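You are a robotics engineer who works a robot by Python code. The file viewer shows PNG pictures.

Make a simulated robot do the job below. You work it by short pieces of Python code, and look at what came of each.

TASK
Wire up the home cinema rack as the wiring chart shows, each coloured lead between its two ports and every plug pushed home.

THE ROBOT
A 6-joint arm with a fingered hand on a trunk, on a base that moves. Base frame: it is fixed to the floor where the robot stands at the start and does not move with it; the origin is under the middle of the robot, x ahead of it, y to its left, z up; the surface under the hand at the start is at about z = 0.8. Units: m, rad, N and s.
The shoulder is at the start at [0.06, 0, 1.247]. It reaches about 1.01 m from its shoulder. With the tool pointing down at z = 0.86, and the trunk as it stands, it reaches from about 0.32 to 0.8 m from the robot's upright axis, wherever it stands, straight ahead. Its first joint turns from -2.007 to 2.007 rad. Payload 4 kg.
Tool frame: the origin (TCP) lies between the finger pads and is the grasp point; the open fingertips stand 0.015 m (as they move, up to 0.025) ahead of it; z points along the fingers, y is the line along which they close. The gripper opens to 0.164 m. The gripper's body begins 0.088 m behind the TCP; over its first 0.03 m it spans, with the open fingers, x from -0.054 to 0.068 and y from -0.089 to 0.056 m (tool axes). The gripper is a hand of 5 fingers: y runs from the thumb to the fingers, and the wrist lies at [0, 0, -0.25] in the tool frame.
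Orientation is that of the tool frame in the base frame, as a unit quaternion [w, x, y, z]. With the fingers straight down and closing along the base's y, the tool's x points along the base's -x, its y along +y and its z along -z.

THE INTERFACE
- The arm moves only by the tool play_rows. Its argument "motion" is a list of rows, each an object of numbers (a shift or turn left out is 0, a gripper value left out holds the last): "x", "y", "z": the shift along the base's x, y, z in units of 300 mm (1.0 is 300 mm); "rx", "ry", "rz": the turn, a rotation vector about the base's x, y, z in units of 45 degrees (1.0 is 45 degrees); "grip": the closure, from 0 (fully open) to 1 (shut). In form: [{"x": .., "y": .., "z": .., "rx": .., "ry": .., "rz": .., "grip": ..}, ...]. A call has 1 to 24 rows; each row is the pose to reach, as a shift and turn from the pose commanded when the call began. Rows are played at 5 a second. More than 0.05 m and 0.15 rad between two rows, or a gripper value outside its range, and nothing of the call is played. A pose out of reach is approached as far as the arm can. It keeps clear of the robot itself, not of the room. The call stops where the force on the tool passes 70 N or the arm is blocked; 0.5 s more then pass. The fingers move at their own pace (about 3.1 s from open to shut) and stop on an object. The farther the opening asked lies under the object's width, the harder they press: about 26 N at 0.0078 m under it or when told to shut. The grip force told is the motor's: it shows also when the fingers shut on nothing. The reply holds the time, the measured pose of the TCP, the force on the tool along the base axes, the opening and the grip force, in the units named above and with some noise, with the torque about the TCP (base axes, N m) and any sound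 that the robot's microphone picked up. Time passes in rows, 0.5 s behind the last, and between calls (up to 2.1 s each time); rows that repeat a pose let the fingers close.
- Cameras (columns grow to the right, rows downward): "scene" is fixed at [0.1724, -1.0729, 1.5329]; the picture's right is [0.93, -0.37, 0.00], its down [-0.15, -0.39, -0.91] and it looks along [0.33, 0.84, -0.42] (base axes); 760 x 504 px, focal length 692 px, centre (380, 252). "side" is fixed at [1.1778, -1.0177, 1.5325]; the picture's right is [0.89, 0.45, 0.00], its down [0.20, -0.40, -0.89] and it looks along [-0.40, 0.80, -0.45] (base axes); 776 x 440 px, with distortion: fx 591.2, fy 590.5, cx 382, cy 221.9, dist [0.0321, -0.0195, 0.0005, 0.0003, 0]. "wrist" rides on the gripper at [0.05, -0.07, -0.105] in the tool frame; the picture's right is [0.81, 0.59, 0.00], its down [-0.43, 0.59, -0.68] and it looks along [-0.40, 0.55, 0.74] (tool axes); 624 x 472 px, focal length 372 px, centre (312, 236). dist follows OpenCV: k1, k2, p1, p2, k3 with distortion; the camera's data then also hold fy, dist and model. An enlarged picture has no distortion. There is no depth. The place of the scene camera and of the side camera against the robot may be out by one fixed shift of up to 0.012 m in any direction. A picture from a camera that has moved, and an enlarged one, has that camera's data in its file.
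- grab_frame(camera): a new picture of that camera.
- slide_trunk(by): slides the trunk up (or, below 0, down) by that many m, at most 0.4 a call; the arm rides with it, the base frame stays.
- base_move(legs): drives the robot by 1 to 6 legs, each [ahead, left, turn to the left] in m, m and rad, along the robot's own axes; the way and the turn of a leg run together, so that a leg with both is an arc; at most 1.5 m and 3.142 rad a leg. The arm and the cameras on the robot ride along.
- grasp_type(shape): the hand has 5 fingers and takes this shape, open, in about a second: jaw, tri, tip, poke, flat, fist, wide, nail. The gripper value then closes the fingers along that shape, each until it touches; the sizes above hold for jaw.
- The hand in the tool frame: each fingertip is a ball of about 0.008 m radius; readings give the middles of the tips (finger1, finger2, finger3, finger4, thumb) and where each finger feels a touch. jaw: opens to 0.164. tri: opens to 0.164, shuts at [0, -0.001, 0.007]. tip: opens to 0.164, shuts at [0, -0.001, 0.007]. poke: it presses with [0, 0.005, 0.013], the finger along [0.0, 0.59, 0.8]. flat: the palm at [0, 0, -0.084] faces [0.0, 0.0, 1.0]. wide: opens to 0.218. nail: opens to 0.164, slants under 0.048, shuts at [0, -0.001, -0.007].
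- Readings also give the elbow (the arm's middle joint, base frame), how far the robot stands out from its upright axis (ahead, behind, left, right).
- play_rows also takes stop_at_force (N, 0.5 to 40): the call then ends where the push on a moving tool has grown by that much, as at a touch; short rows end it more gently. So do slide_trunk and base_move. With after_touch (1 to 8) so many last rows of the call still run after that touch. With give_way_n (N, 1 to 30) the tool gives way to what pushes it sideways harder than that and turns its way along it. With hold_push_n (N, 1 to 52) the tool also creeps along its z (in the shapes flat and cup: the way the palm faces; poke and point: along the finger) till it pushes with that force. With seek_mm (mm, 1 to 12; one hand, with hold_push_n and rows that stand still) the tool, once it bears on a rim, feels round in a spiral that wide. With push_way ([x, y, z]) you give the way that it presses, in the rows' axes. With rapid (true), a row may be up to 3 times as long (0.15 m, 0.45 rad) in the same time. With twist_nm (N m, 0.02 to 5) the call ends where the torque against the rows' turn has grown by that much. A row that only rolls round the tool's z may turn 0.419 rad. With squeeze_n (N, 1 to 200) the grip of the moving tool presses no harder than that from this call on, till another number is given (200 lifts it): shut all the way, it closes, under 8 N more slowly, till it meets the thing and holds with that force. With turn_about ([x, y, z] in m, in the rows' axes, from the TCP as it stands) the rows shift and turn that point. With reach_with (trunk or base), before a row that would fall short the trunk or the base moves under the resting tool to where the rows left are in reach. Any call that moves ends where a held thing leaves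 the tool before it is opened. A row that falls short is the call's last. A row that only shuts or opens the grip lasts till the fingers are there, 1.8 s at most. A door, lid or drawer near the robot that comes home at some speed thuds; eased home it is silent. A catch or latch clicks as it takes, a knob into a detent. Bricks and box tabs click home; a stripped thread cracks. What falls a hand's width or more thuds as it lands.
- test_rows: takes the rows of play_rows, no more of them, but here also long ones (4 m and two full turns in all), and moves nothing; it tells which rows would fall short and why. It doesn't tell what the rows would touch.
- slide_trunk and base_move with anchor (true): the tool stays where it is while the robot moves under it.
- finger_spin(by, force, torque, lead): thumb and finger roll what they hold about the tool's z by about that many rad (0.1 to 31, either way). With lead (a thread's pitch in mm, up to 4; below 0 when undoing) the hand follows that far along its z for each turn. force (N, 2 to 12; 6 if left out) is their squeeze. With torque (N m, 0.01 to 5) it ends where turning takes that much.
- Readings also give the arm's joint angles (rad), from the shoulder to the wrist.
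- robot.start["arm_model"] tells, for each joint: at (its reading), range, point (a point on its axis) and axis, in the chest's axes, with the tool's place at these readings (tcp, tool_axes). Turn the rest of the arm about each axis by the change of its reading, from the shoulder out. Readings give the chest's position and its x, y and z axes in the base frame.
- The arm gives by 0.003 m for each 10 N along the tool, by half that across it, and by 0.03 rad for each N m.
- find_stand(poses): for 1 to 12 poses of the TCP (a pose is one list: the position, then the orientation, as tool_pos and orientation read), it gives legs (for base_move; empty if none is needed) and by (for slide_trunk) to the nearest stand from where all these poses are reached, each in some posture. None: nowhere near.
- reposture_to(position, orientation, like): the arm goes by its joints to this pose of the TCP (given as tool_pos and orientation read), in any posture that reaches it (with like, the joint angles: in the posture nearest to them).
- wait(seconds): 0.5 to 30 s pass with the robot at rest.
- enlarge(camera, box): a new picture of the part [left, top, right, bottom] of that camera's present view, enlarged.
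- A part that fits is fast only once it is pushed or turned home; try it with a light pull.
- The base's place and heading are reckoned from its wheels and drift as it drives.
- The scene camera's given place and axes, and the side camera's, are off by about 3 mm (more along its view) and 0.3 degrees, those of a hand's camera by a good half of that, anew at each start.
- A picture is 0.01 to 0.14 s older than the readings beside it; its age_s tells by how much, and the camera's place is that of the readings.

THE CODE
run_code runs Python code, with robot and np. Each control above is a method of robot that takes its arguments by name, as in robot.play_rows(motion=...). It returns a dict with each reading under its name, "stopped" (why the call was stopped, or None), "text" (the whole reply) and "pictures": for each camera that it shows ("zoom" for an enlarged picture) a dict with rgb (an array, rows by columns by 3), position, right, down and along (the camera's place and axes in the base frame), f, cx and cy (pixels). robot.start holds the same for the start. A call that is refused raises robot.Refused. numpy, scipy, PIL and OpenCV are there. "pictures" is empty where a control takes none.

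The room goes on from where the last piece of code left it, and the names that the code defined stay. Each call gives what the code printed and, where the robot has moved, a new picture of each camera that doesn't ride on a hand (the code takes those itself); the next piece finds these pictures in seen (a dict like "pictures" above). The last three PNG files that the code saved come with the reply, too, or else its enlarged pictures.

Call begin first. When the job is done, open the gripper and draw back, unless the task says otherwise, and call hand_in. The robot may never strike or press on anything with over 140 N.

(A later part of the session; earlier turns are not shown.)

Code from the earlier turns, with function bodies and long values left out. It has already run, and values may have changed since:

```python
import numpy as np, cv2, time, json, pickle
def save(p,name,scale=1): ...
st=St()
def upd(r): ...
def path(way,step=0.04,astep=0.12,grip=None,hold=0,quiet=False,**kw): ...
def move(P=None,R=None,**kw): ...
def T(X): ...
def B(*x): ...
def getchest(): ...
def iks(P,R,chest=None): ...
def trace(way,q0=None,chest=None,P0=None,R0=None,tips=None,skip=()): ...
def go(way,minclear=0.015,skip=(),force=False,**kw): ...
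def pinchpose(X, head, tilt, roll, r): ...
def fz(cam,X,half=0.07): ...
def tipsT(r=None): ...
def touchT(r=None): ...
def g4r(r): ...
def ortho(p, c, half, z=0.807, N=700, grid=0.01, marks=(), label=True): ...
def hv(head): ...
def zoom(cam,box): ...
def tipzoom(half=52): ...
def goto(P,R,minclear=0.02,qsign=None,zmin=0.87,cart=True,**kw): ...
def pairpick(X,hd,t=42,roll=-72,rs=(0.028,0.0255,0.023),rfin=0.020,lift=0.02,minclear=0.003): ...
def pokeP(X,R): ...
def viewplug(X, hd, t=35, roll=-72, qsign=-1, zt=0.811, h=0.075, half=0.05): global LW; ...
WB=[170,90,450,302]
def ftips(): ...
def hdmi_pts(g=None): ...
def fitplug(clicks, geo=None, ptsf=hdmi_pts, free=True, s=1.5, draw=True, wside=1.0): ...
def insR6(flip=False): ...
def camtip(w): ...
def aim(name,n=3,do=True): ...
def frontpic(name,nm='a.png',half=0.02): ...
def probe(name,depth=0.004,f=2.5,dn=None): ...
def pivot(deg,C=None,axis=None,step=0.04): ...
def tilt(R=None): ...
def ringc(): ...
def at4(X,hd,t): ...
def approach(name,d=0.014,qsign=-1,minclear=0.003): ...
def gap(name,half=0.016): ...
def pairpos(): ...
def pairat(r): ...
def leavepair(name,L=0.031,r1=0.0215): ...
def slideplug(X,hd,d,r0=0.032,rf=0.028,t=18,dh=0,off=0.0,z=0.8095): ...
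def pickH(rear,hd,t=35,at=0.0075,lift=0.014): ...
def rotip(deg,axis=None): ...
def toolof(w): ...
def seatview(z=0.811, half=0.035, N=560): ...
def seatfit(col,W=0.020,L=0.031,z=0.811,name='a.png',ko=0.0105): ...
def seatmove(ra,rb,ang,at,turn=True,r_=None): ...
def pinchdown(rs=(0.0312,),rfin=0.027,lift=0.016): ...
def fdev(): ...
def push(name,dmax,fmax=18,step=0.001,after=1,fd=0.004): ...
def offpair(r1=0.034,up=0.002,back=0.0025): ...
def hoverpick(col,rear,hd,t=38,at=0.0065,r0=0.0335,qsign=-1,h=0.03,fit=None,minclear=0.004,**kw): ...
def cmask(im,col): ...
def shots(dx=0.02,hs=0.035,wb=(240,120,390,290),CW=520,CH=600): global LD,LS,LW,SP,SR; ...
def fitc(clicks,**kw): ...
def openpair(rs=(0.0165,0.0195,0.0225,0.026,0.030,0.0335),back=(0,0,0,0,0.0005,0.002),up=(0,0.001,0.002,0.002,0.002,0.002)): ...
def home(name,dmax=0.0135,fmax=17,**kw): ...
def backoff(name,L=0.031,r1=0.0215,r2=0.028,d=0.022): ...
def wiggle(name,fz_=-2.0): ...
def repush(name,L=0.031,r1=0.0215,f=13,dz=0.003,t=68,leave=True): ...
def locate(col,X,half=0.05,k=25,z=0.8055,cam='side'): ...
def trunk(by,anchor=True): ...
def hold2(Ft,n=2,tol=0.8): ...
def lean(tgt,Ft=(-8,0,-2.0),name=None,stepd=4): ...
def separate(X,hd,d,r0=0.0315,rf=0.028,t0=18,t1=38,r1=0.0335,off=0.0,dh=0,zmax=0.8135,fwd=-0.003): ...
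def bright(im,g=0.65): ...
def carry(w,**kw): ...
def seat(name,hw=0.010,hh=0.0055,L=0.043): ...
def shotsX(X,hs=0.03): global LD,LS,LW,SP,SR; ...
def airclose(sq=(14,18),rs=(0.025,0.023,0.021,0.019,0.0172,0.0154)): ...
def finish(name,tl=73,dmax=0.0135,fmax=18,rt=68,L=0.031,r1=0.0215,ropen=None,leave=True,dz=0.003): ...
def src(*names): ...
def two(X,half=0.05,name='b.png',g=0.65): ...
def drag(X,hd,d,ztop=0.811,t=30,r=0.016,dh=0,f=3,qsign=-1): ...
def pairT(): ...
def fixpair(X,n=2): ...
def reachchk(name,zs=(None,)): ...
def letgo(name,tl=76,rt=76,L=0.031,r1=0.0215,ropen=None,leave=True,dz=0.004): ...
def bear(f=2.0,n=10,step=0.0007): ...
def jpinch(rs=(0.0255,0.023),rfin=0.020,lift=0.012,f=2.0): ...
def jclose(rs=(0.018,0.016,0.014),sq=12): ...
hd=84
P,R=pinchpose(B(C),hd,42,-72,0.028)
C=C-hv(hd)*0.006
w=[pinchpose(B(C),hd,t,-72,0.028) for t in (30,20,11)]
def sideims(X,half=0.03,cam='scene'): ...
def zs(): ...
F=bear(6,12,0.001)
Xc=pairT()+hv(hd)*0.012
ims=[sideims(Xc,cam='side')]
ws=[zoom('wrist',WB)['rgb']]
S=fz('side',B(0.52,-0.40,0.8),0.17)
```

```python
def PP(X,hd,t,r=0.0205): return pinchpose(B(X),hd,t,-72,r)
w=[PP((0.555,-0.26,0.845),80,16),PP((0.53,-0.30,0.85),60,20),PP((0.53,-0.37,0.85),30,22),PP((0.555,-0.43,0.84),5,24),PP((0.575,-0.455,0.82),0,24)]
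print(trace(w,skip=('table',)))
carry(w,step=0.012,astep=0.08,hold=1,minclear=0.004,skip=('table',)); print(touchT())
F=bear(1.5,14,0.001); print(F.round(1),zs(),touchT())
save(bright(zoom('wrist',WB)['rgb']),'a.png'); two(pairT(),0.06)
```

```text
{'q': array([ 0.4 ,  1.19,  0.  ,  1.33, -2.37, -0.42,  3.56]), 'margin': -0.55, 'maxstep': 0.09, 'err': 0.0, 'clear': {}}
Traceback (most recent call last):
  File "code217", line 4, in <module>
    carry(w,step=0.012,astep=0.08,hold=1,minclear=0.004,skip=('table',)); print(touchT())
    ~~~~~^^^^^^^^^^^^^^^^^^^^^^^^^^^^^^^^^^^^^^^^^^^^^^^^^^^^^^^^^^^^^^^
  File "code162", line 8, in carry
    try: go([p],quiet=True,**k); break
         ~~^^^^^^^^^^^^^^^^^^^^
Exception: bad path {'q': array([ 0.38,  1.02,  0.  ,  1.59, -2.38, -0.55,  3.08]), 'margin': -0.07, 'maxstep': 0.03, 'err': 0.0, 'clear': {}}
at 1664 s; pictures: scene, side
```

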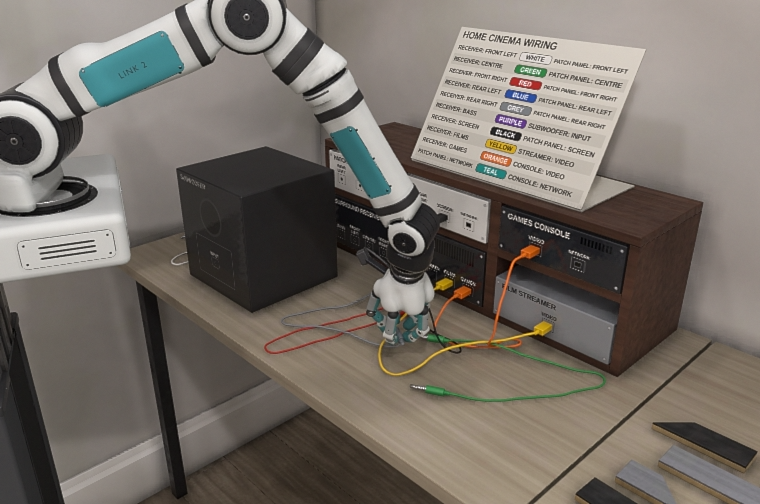

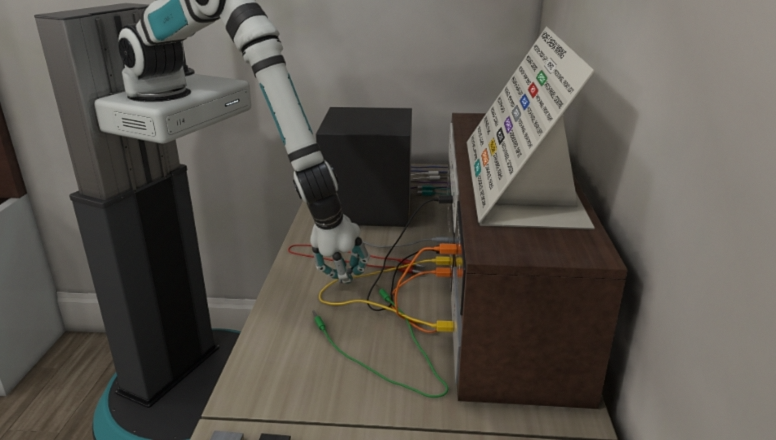

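```python
print(touchT())
q0=np.array(st.r['joint angles'])
for z in (1.27,1.1):
  c=getchest(); ch=(np.r_[c[0][:2],z],c[1])
  for hd_ in (40,20,0,-20):
    o=[]
    for t in (20,26,32,38):
        P,R=PP((0.575,-0.455,0.81),hd_,t); o.append([m for m,q in iks(P,R,ch) if q[5]<0])
    print(z,hd_,o)
save(bright(zoom('wrist',WB)['rgb']),'a.png')
```

```text
{3: [0.5376, -0.3037, 0.8459], 4: [0.5268, -0.2947, 0.8463]}
1.27 40 [[-0.09], [-0.06], [0.05], [0.13]]
1.27 20 [[0.17], [-0.04], [-0.04], [0.13]]
1.27 0 [[0.29], [0.15], [-0.07], [0.23]]
1.27 -20 [[0.14], [0.45], [0.07], [0.55]]
1.1 40 [[-0.0], [-0.11], [-0.06], [0.03]]
1.1 20 [[0.17], [0.13], [-0.04], [-0.07]]
1.1 0 [[0.14], [0.36], [0.16], [-0.13]]
1.1 -20 [[-0.01], [0.22], [0.48], [-0.13]]
at 1664 s; pictures: a.png
```

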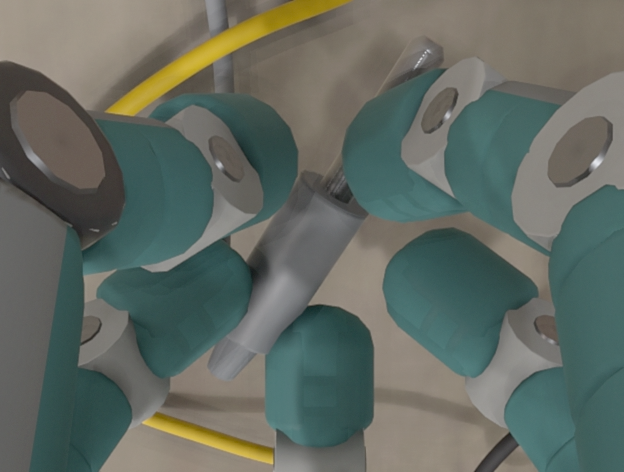

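```python
w=[PP((0.53,-0.31,0.85),55,34),PP((0.53,-0.37,0.85),30,40),PP((0.555,-0.43,0.84),5,41),PP((0.575,-0.455,0.822),-10,41)]
tr=trace(w,skip=('table',)); print(tr)
if tr['margin']>0.03:
    carry(w,step=0.012,astep=0.08,hold=1,minclear=0.004,skip=('table',)); print(touchT())
    F=bear(1.5,16,0.001); print(F.round(1),zs(),touchT())
save(bright(zoom('wrist',WB)['rgb']),'a.png'); two(pairT(),0.06)
```

```text
{'q': array([ 0.45,  1.17,  0.  ,  1.54, -1.2 , -0.44,  2.52]), 'margin': 0.24, 'maxstep': 0.07, 'err': 0.0, 'clear': {}}
{3: [0.5748, -0.4592, 0.8198], 4: [0.5792, -0.4467, 0.8187]}
[0.5 0.2 2.1] [36.8, 27.0, 12.1, 11.8, 27.4] {3: [0.5751, -0.4594, 0.8116], 4: [0.5782, -0.4468, 0.8108]}
at 1678 s; pictures: scene, side, a.png, b.png
```

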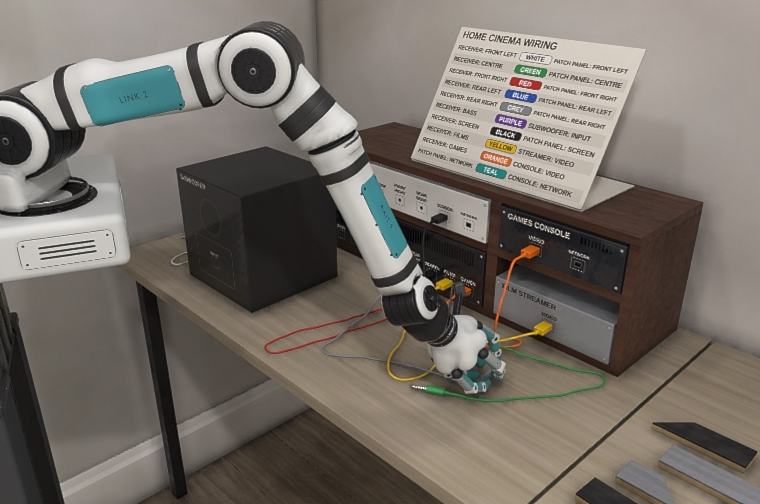

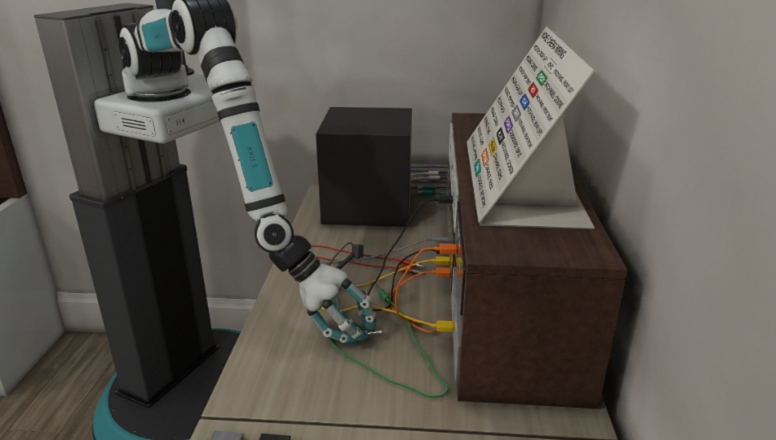

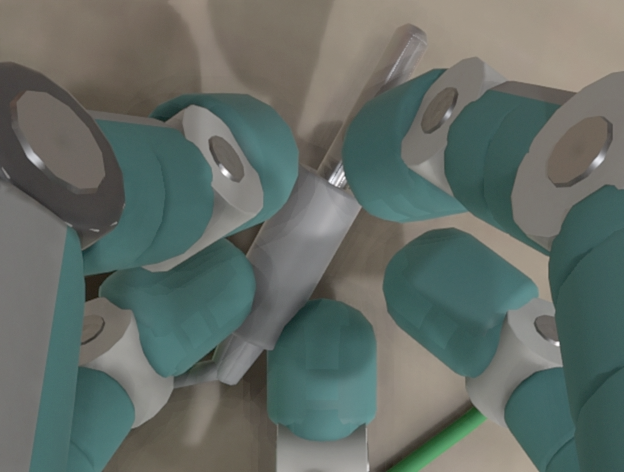

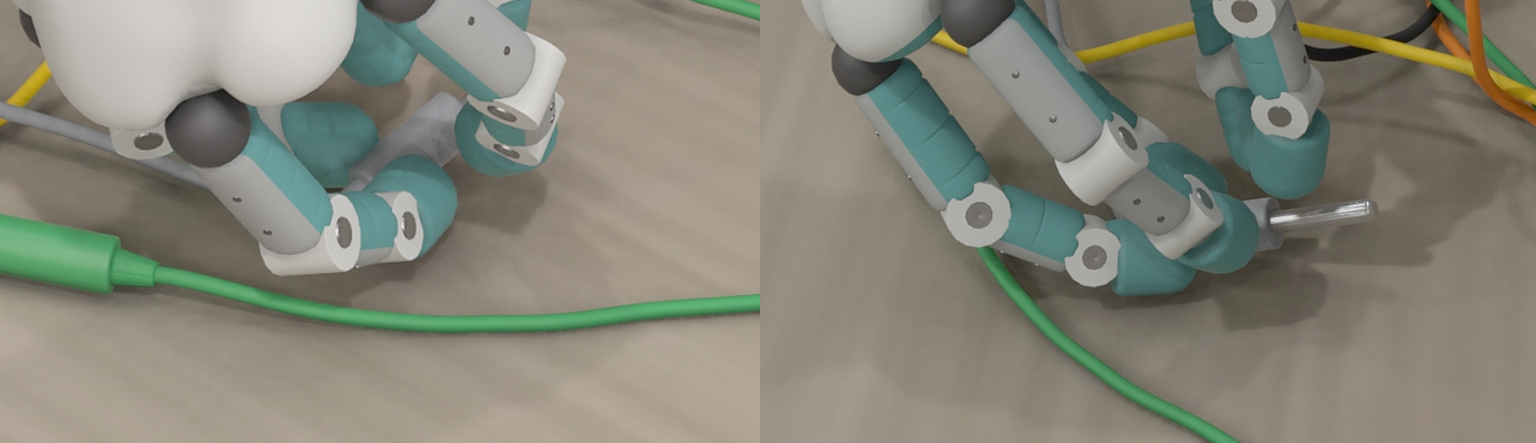

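```python
Xc=pairT()+hv(-10)*0.012; ims=[sideims(Xc,0.035,'side')]; ws=[sideims(Xc,0.03,'scene')]
for k in range(2):
    r=move(st.P+[0,0,-0.002],step=0.001,hold=2,quiet=True); print(T(r['mean force']).round(1),zs(),touchT(),ftips()[2:4]); ims.append(sideims(Xc,0.035,'side')); ws.append(sideims(Xc,0.03,'scene'))
save(bright(np.vstack([np.hstack(ims),np.hstack(ws)])),'a.png')
```

```text
[0.1 0.5 4.7] [35.9, 26.1, 12.8, 12.6, 26.5] {3: [0.578, -0.46, 0.8108], 4: [0.5808, -0.4495, 0.8113]} [[-10.9, 16.3, 6.1], [-18.6, -7.3, 6.3]]
[ 0.9 -0.5  8.1] [34.6, 24.8, 11.1, 11.2, 25.1] {3: [0.5779, -0.46, 0.8091], 4: [0.5801, -0.4482, 0.8089]} [[-10.5, 16.1, 6.9], [-18.6, -7.3, 6.3]]
at 1680 s; pictures: scene, side, a.png
```

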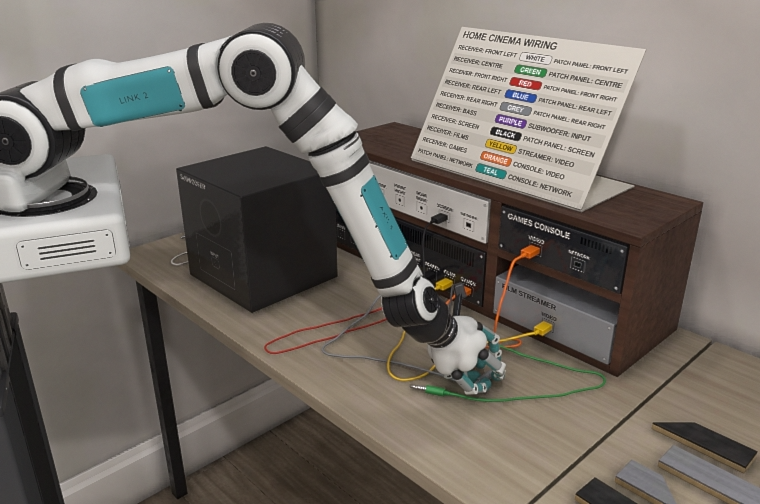

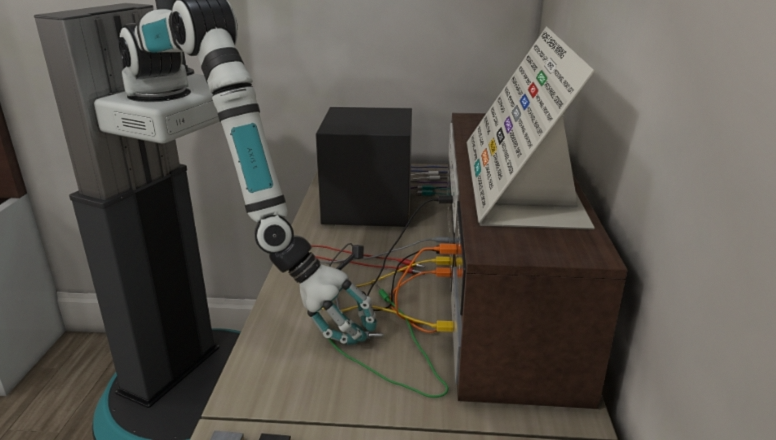

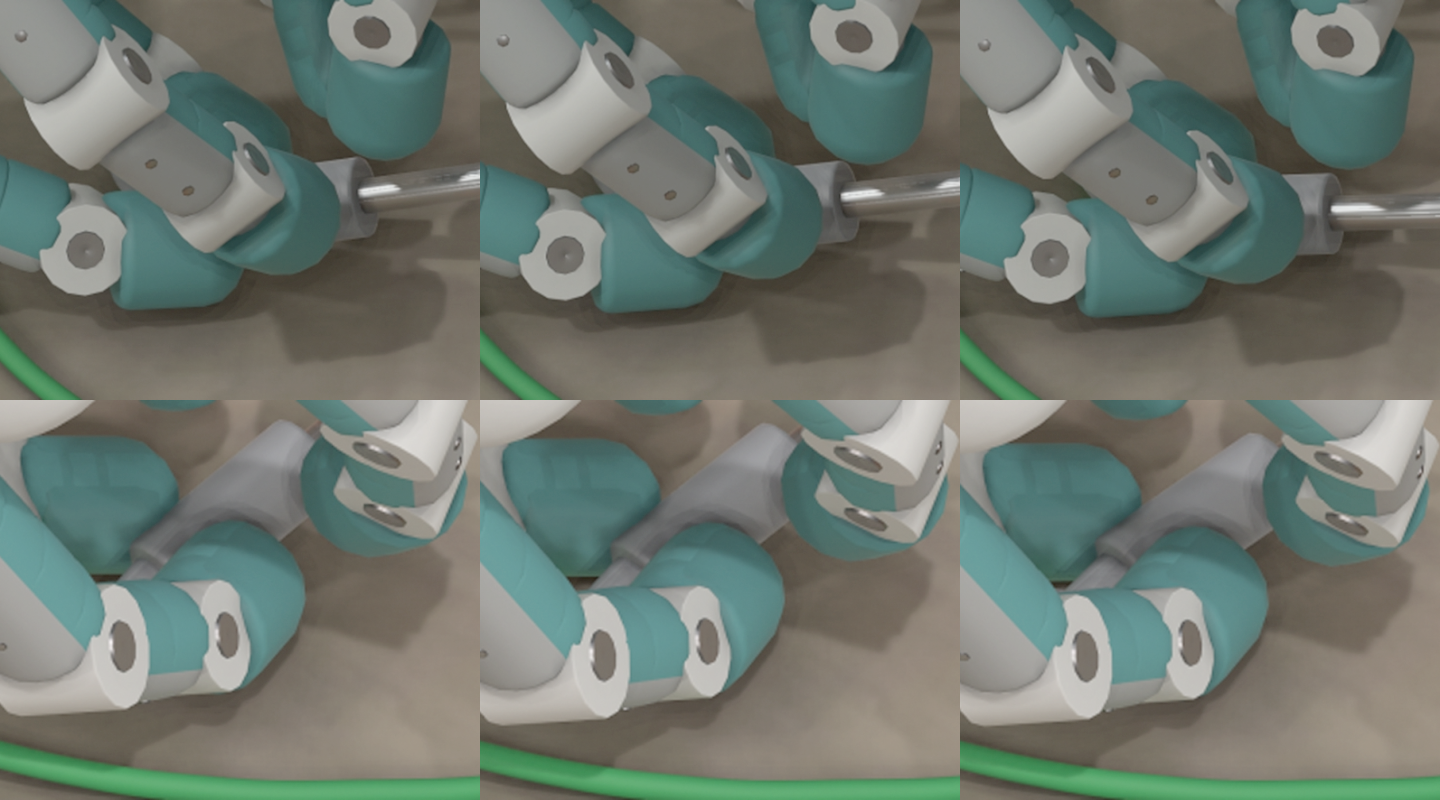

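```python
C=pairT(); C[2]=0.8125
path([PP(C,-10,38,0.028)],step=0.003,grip=g4r(0.028),hold=3,quiet=True,squeeze_n=200); print(touchT())
move(st.P+[0,0,0.03],step=0.006,quiet=True)
C=C+[-0.002,0,0.03]
P,R=PP(C+[0,0,0.03],-10,6,0.028); print([(m,q.round(2).tolist()) for m,q in iks(P,R)])
goto(P,R,qsign=1,minclear=0.01,zmin=0.87)
go([PP(C+[0,0,-0.014],-10,6,0.028)],step=0.01,hold=2,minclear=0.004,skip=('table',))
save(bright(seatview(0.8068,half=0.05,N=700)),'a.png'); two(pairT()+hv(-10)*0.02,0.05); print(zs())
```

```text
{}
[(0.66, [0.31, 1.19, 0.0, 1.1, 0.07, 0.76, 1.32]), (-0.21, [0.31, 1.19, 0.0, 1.1, -3.07, -0.76, -1.82])]
[31.5, 28.3, 25.7, 25.1, 28.1]
at 1689 s; pictures: scene, side, a.png, b.png
```

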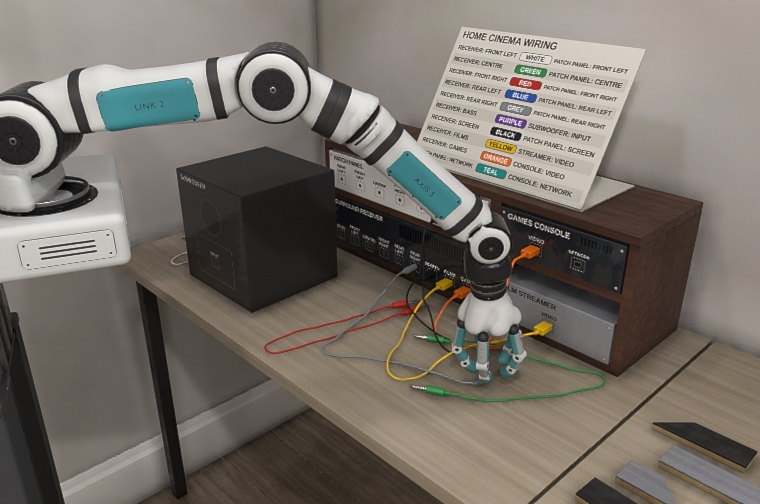

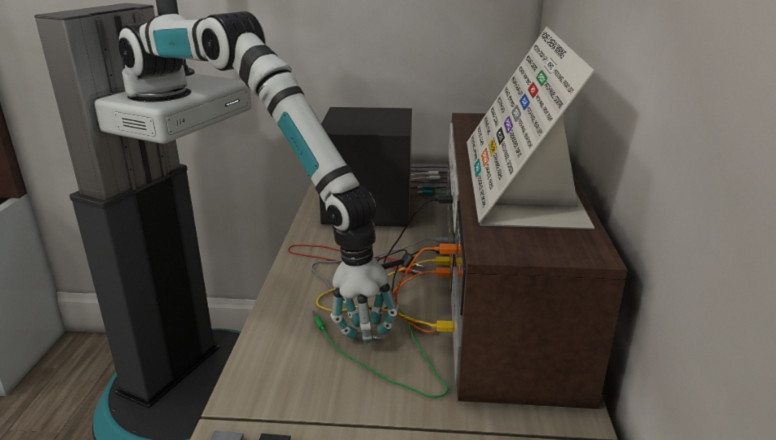

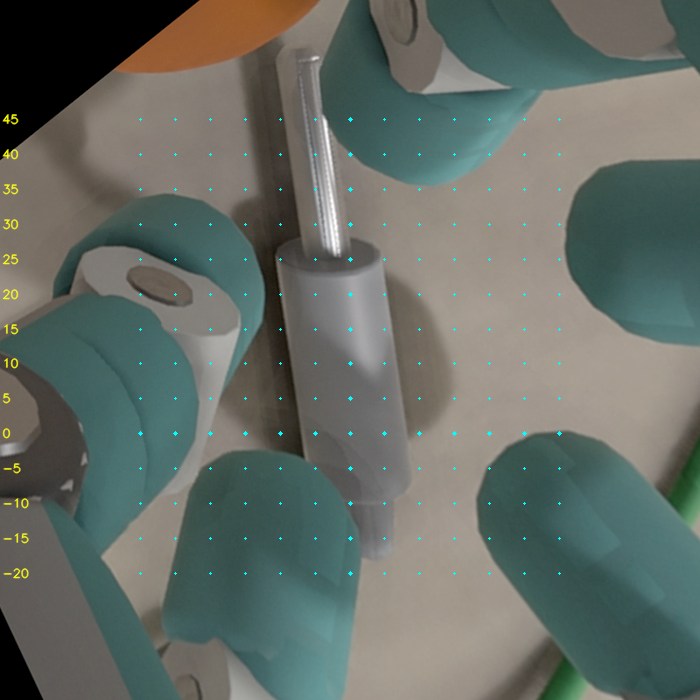

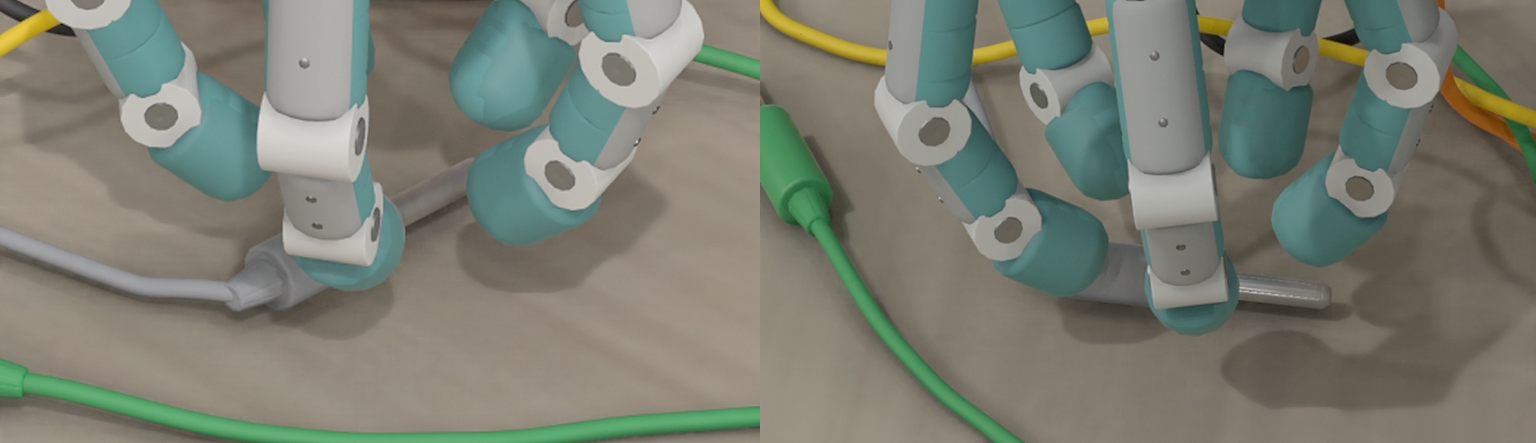

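```python
seatmove(-0.007,-0.0015,8.4,0.005); hd=-1.6
move(st.P+[0,0,-0.011],step=0.003,quiet=True)
F=bear(4,12,0.001); print(F.round(1),zs(),touchT()); Xc=pairT()+hv(hd)*0.014
ims=[sideims(Xc,0.035,'side')]; ws=[sideims(Xc,0.03,'scene')]
for rr in (0.0245,0.022):
    r=upd(robot.play_rows(motion=[{'grip':g4r(rr)}]*4)); print(rr,T(r['mean force']).round(1),zs(),touchT(),ftips()[2:4]); ims.append(sideims(Xc,0.035,'side')); ws.append(sideims(Xc,0.03,'scene'))
save(bright(np.vstack([np.hstack(ims),np.hstack(ws)])),'a.png'); save(bright(zoom('wrist',WB)['rgb']),'b.png')
```

```text
[-0.1  0.1  5.6] [15.3, 12.2, 9.4, 8.8, 11.9] {1: [0.626, -0.4597, 0.8068]}
0.0245 [-0.1  0.2  6.8] [16.3, 15.0, 11.7, 11.1, 14.6] {1: [0.6301, -0.4549, 0.8075]} [[-14.1, 19.5, 7.1], [-25.0, -7.8, 7.1]]
0.022 [ 0.6 -0.   6.5] [14.8, 14.3, 10.2, 9.4, 15.2] {1: [0.6246, -0.4531, 0.8057], 3: [0.5791, -0.4596, 0.8098]} [[-16.2, 19.7, 7.7], [-25.2, -6.9, 8.3]]
at 1701 s; pictures: scene, side, a.png, b.png
```

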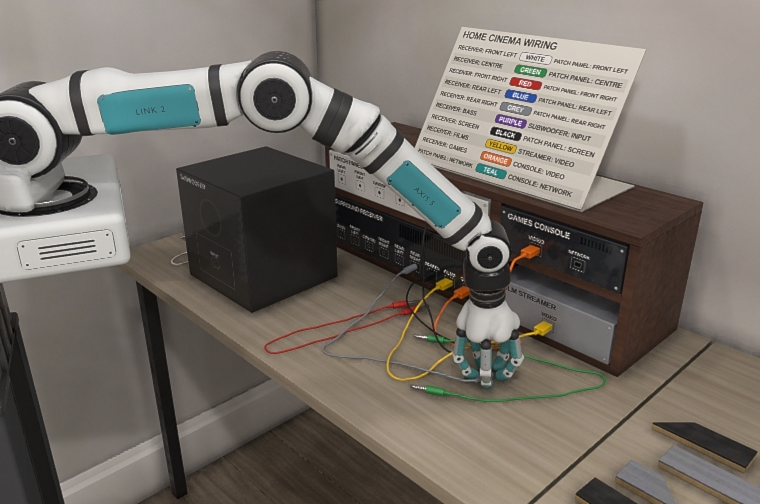

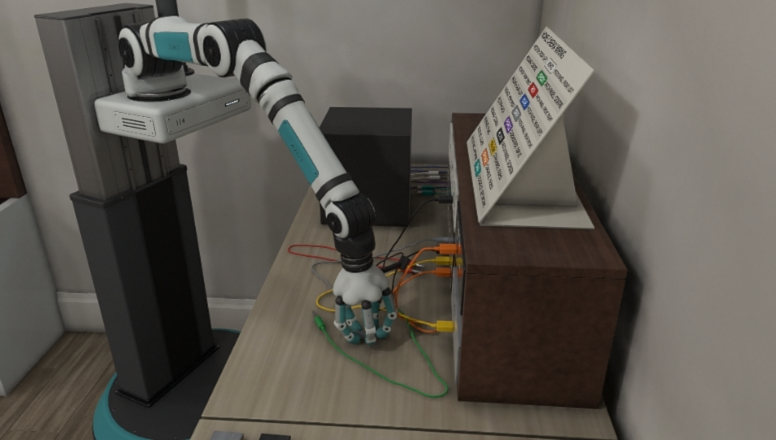

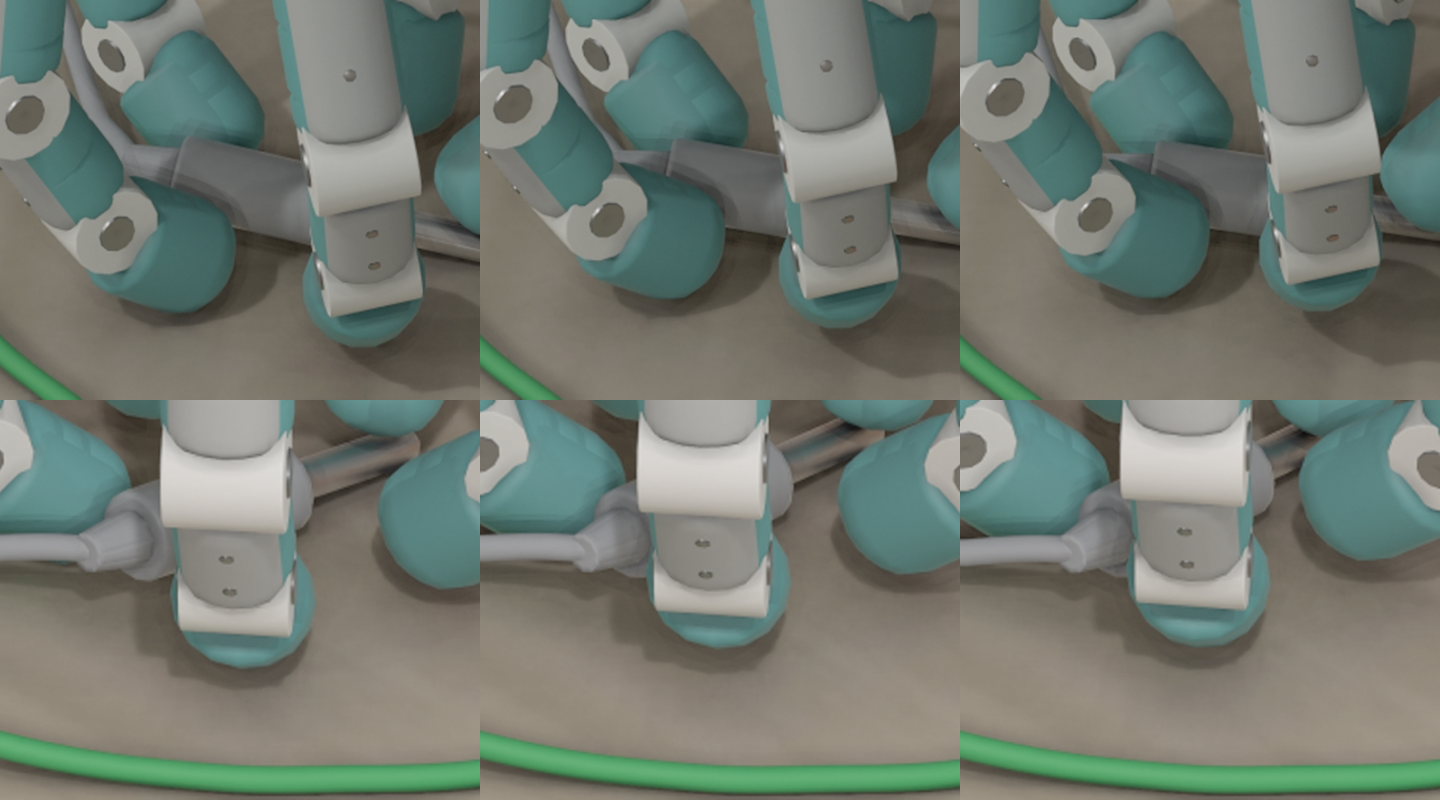

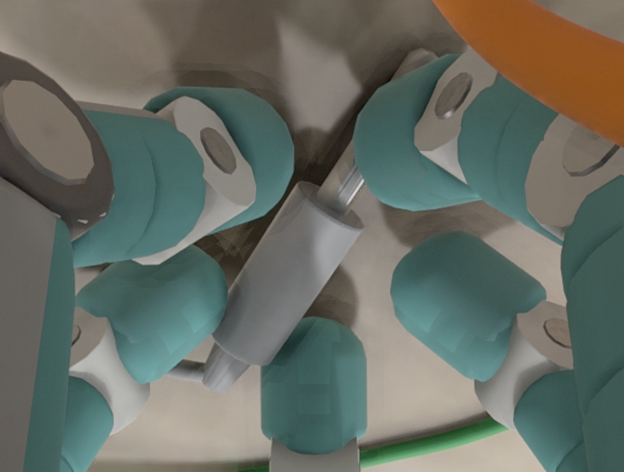

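```python
move(st.P+[0,0,0.004],quiet=True); upd(robot.play_rows(motion=[{'grip':g4r(0.0262)}]*3))
C=T(st.P+st.R@pairat(0.0262)); C[2]=0.813
path([PP(C,hd,8,0.0262)],hold=2,quiet=True)
v1=bright(seatview(0.8068,half=0.05,N=500))
F=bear(3.5,12,0.0007); print(F.round(1),zs(),touchT()); Xc=pairT()+hv(hd)*0.014
ims=[sideims(Xc,0.035,'side')]; ws=[sideims(Xc,0.03,'scene')]
r=upd(robot.play_rows(motion=[{'grip':g4r(0.0235)}]*4)); print(T(r['mean force']).round(1),zs(),touchT(),ftips()[2:4]); ims.append(sideims(Xc,0.035,'side')); ws.append(sideims(Xc,0.03,'scene'))
r=upd(robot.play_rows(motion=[{'grip':g4r(0.021)}]*4)); print(T(r['mean force']).round(1),zs(),touchT(),ftips()[2:4])
r=move(st.P+[0,0,0.014],step=0.003,hold=2,quiet=True); print(zs(),touchT(),ftips()); ims.append(sideims(Xc,0.035,'side')); ws.append(sideims(Xc,0.03,'scene'))
save(bright(np.vstack([np.hstack(ims),np.hstack(ws)])),'a.png'); save(np.hstack([v1[:472],bright(zoom('wrist',WB)['rgb'])]),'b.png')
```

```text
[0.8 0.2 3.8] [17.4, 14.2, 10.7, 9.2, 14.4] {1: [0.6266, -0.4526, 0.8086], 4: [0.5799, -0.4431, 0.8005]}
[ 0.3 -0.3  4.4] [14.7, 14.0, 9.3, 8.9, 13.1] {1: [0.6316, -0.4533, 0.8065], 3: [0.5779, -0.4625, 0.8021], 4: [0.5794, -0.4455, 0.803]} [[-15.5, 20.6, 7.8], [-25.5, -7.1, 7.8]]
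[0.3 0.  4.5] [16.7, 16.7, 11.5, 11.5, 16.9] {1: [0.6245, -0.4526, 0.8074], 3: [0.5809, -0.4607, 0.8107], 4: [0.5831, -0.4467, 0.8094]} [[-14.9, 18.8, 7.4], [-23.1, -6.4, 7.1]]
[28.1, 27.0, 23.5, 23.7, 28.3] {3: [0.5834, -0.4612, 0.8237], 4: [0.5841, -0.4468, 0.8238]} [[20.8, -6.6, 7.9], [11.5, 16.7, 6.9], [-12.5, 18.2, 7.1], [-19.6, -6.8, 6.9], [0.0, -21.5, 5.4]]
at 1715 s; pictures: scene, side, a.png, b.png
```

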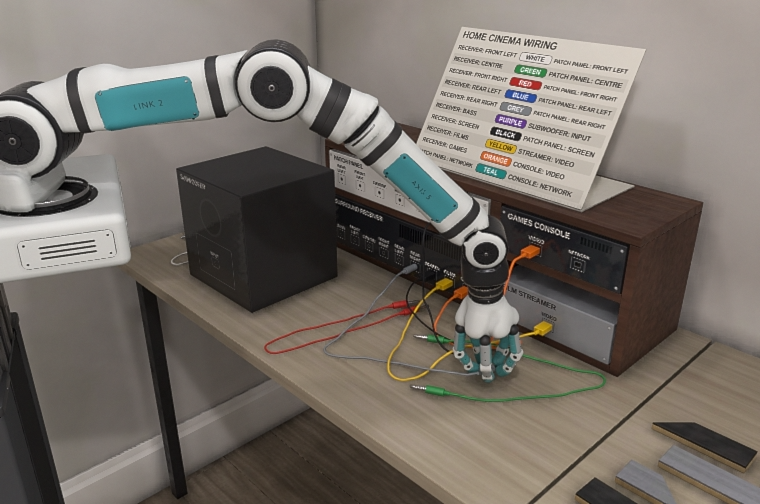

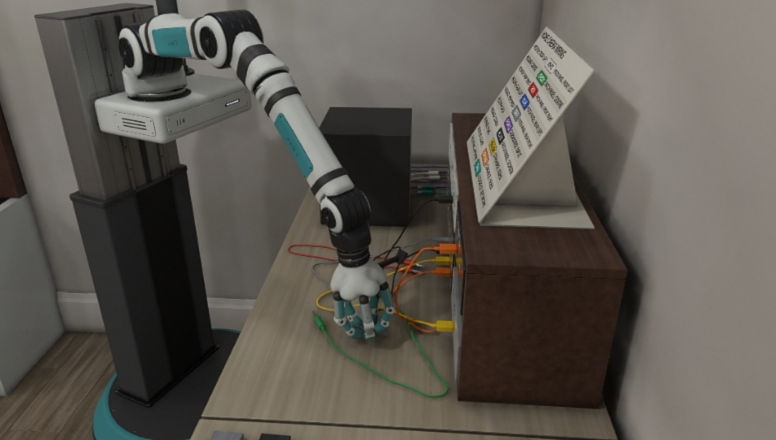

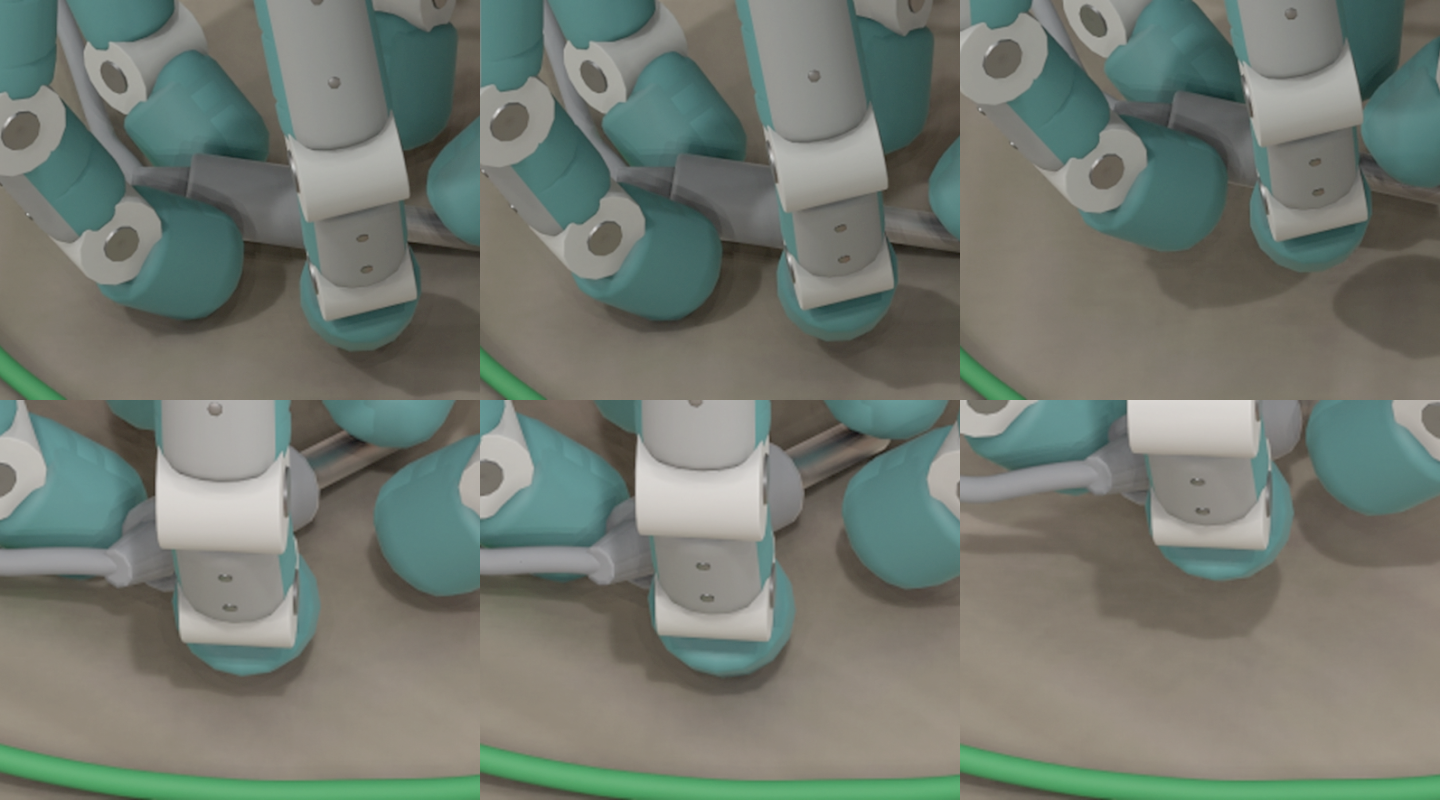

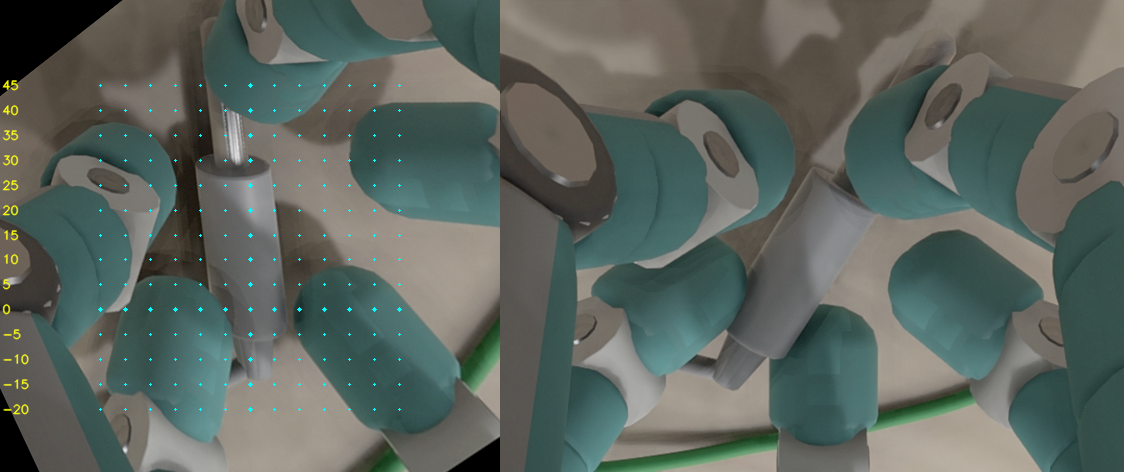

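```python
F=bear(1.5,20,0.001); print(F.round(1),zs())
upd(robot.play_rows(motion=[{'grip':g4r(0.028)}]*3,squeeze_n=200)); C=pairT(); print(C)
move(st.P+[0,0,0.05],step=0.008,quiet=True)
hoverpick(None,(C[0]-0.006,C[1],0.808),hd,t=39,at=0.006,r0=0.028,h=0.014)
save(bright(seatview(0.8068)),'a.png'); print(zs(),st.r['joint angles'])
```

```text
[0.  0.2 2.8] [18.0, 15.3, 12.3, 11.7, 16.7]
[ 0.578  -0.4543  0.8122]
[55.1, 42.9, 24.2, 24.8, 43.8] [0.456, 1.173, 0.0, 1.468, -1.543, -0.464, 2.74]
at 1734 s; pictures: scene, side, a.png
```

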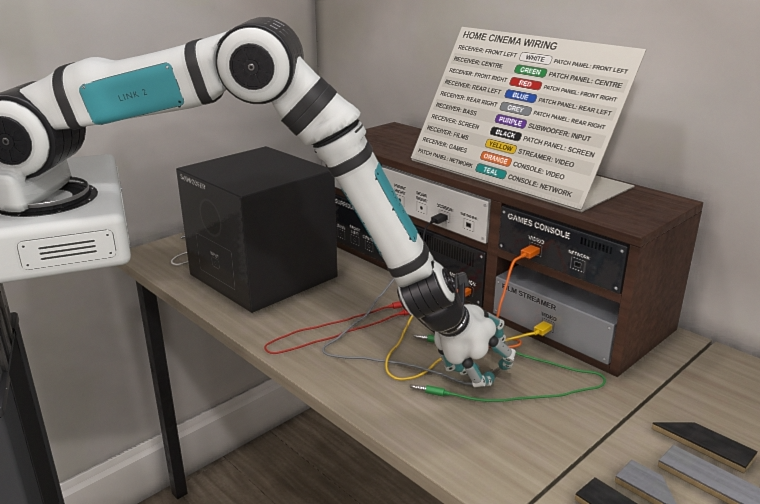

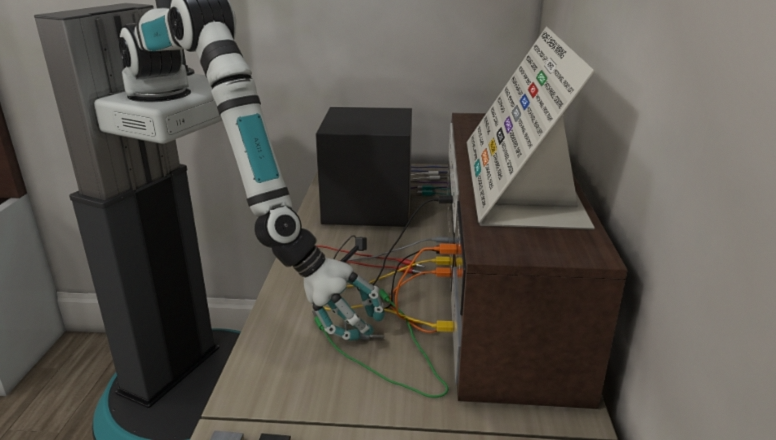

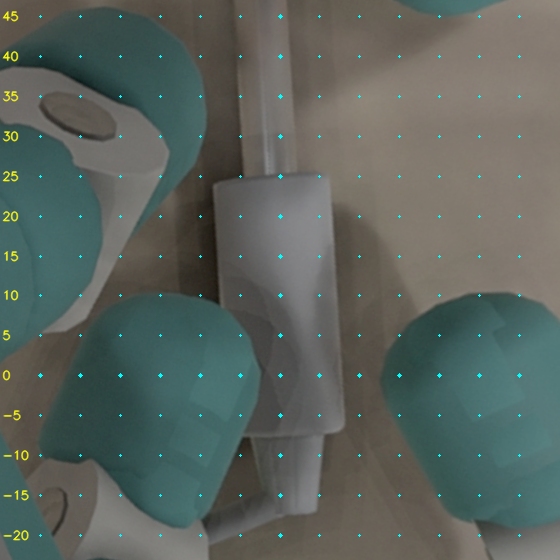

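```python
seatmove(-0.0072,-0.0008,3.6,0.006); hd=2
jpinch(rs=(0.0255,),rfin=0.021,lift=0.004)
C=pairT(); C[2]=0.8145
carry([PP(C+[0.02,-0.02,0],-15,39,0.021),PP(C+[0.045,-0.045,0],-25,39,0.021)],step=0.008,astep=0.06,hold=1,minclear=0.003,skip=('table',)); print(touchT()); hd=-25
F=bear(1.0,8,0.001); upd(robot.play_rows(motion=[{'grip':g4r(0.028)}]*3,squeeze_n=200)); move(st.P+[0,0,0.008],step=0.004,hold=2,quiet=True)
save(bright(seatview(0.8068)),'a.png'); two(pairT(),0.05)
```

```text
[-0.5  0.5  3.5] [0.8081 0.8085] {3: [0.5777, -0.4719, 0.8002], 4: [0.5775, -0.439, 0.7993]}
0.0255 [0.2 0.3 2.9] [0.8081 0.8076] {3: [0.5793, -0.4698, 0.7984], 4: [0.5773, -0.4397, 0.7983]}
lift {3: [0.5834, -0.4611, 0.8122], 4: [0.5827, -0.4473, 0.8136]} [[19.3, -5.7, 6.9], [11.8, 17.6, 5.7], [-13.0, 17.6, 7.1], [-21.0, -7.3, 7.4], [0.0, -20.4, 6.1]]
{3: [0.6267, -0.504, 0.8166], 4: [0.6331, -0.492, 0.8164]}
at 1758 s; pictures: scene, side, a.png, b.png
```

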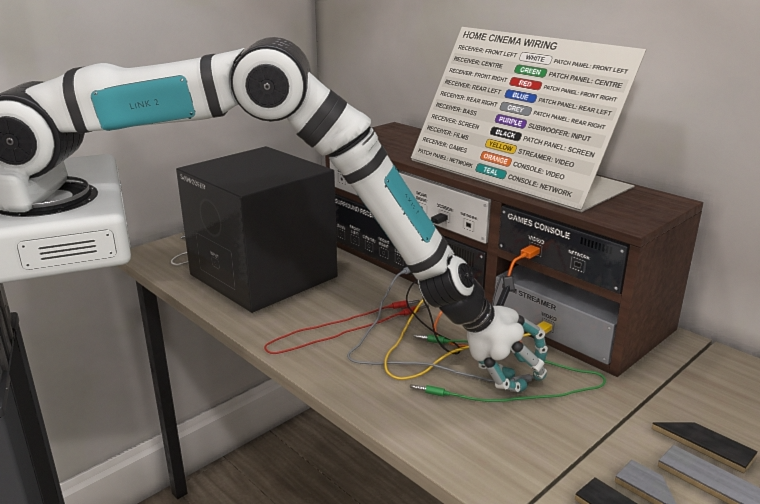

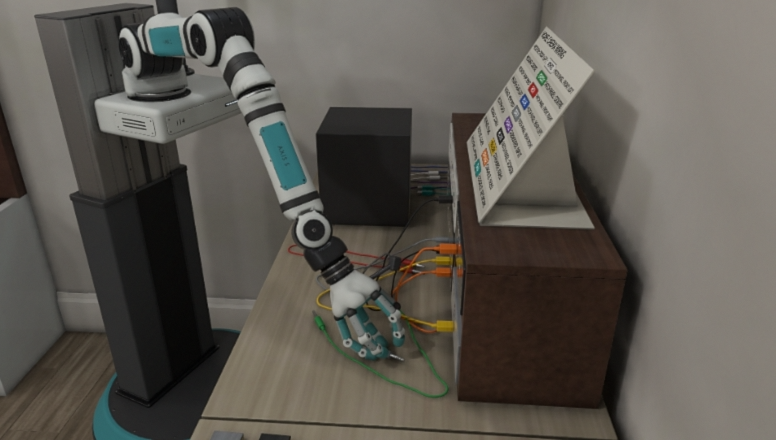

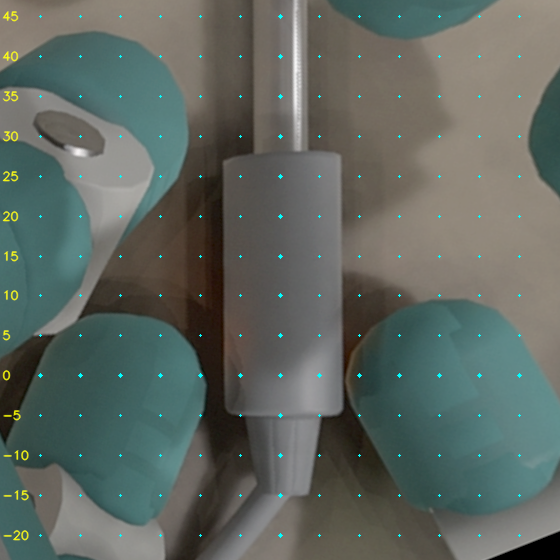

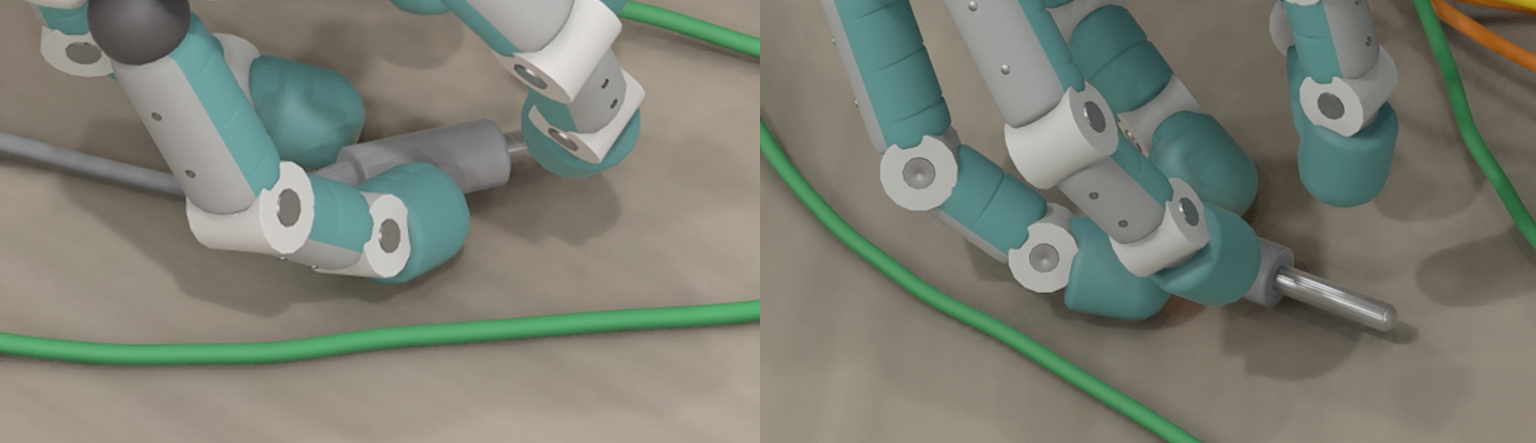

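```python
seatmove(-0.0047,-0.0003,0.3,0.0065)
jpinch(rs=(0.0255,),rfin=0.0215,lift=0.012); print(zs())
jclose(rs=(0.0195,0.0175,0.0155)); two(pairT()+hv(hd)*0.015,0.04)
```

```text
[-0.5  0.1  2. ] [0.8084 0.8099] {3: [0.6206, -0.5124, 0.8002], 4: [0.634, -0.4828, 0.8007]}
0.0255 [-0.2  0.2  2.4] [0.809  0.8089] {3: [0.6218, -0.512, 0.8006], 4: [0.6337, -0.4865, 0.8001]}
lift {3: [0.6298, -0.5063, 0.8199], 4: [0.6349, -0.4932, 0.8204]} [[19.7, -7.4, 7.3], [13.4, 16.6, 6.2], [-11.9, 18.2, 6.8], [-20.0, -7.0, 6.8], [0.7, -21.3, 7.3]]
[45.0, 37.5, 21.5, 21.4, 36.2]
0.0195 0.0219 0.1 [3, 4] [[17.5, -6.7, 6.5], [10.9, 15.1, 6.0], [-12.1, 17.8, 7.6], [-20.3, -8.4, 7.4], [0.1, -19.3, 7.2]] []
0.0175 0.0192 0.1 [3, 4] [[15.6, -5.1, 6.4], [9.9, 14.6, 6.0], [-13.5, 17.9, 7.7], [-20.7, -7.1, 9.0], [-0.5, -17.7, 6.0]] []
0.0155 0.0144 0.1 [3, 4] [[11.4, -3.2, 5.0], [6.0, 8.9, 5.7], [-5.9, 15.9, 7.0], [-14.0, -8.8, 7.0], [0.0, -13.0, 5.6]] []
at 1775 s; pictures: scene, side, a.png, b.png
```

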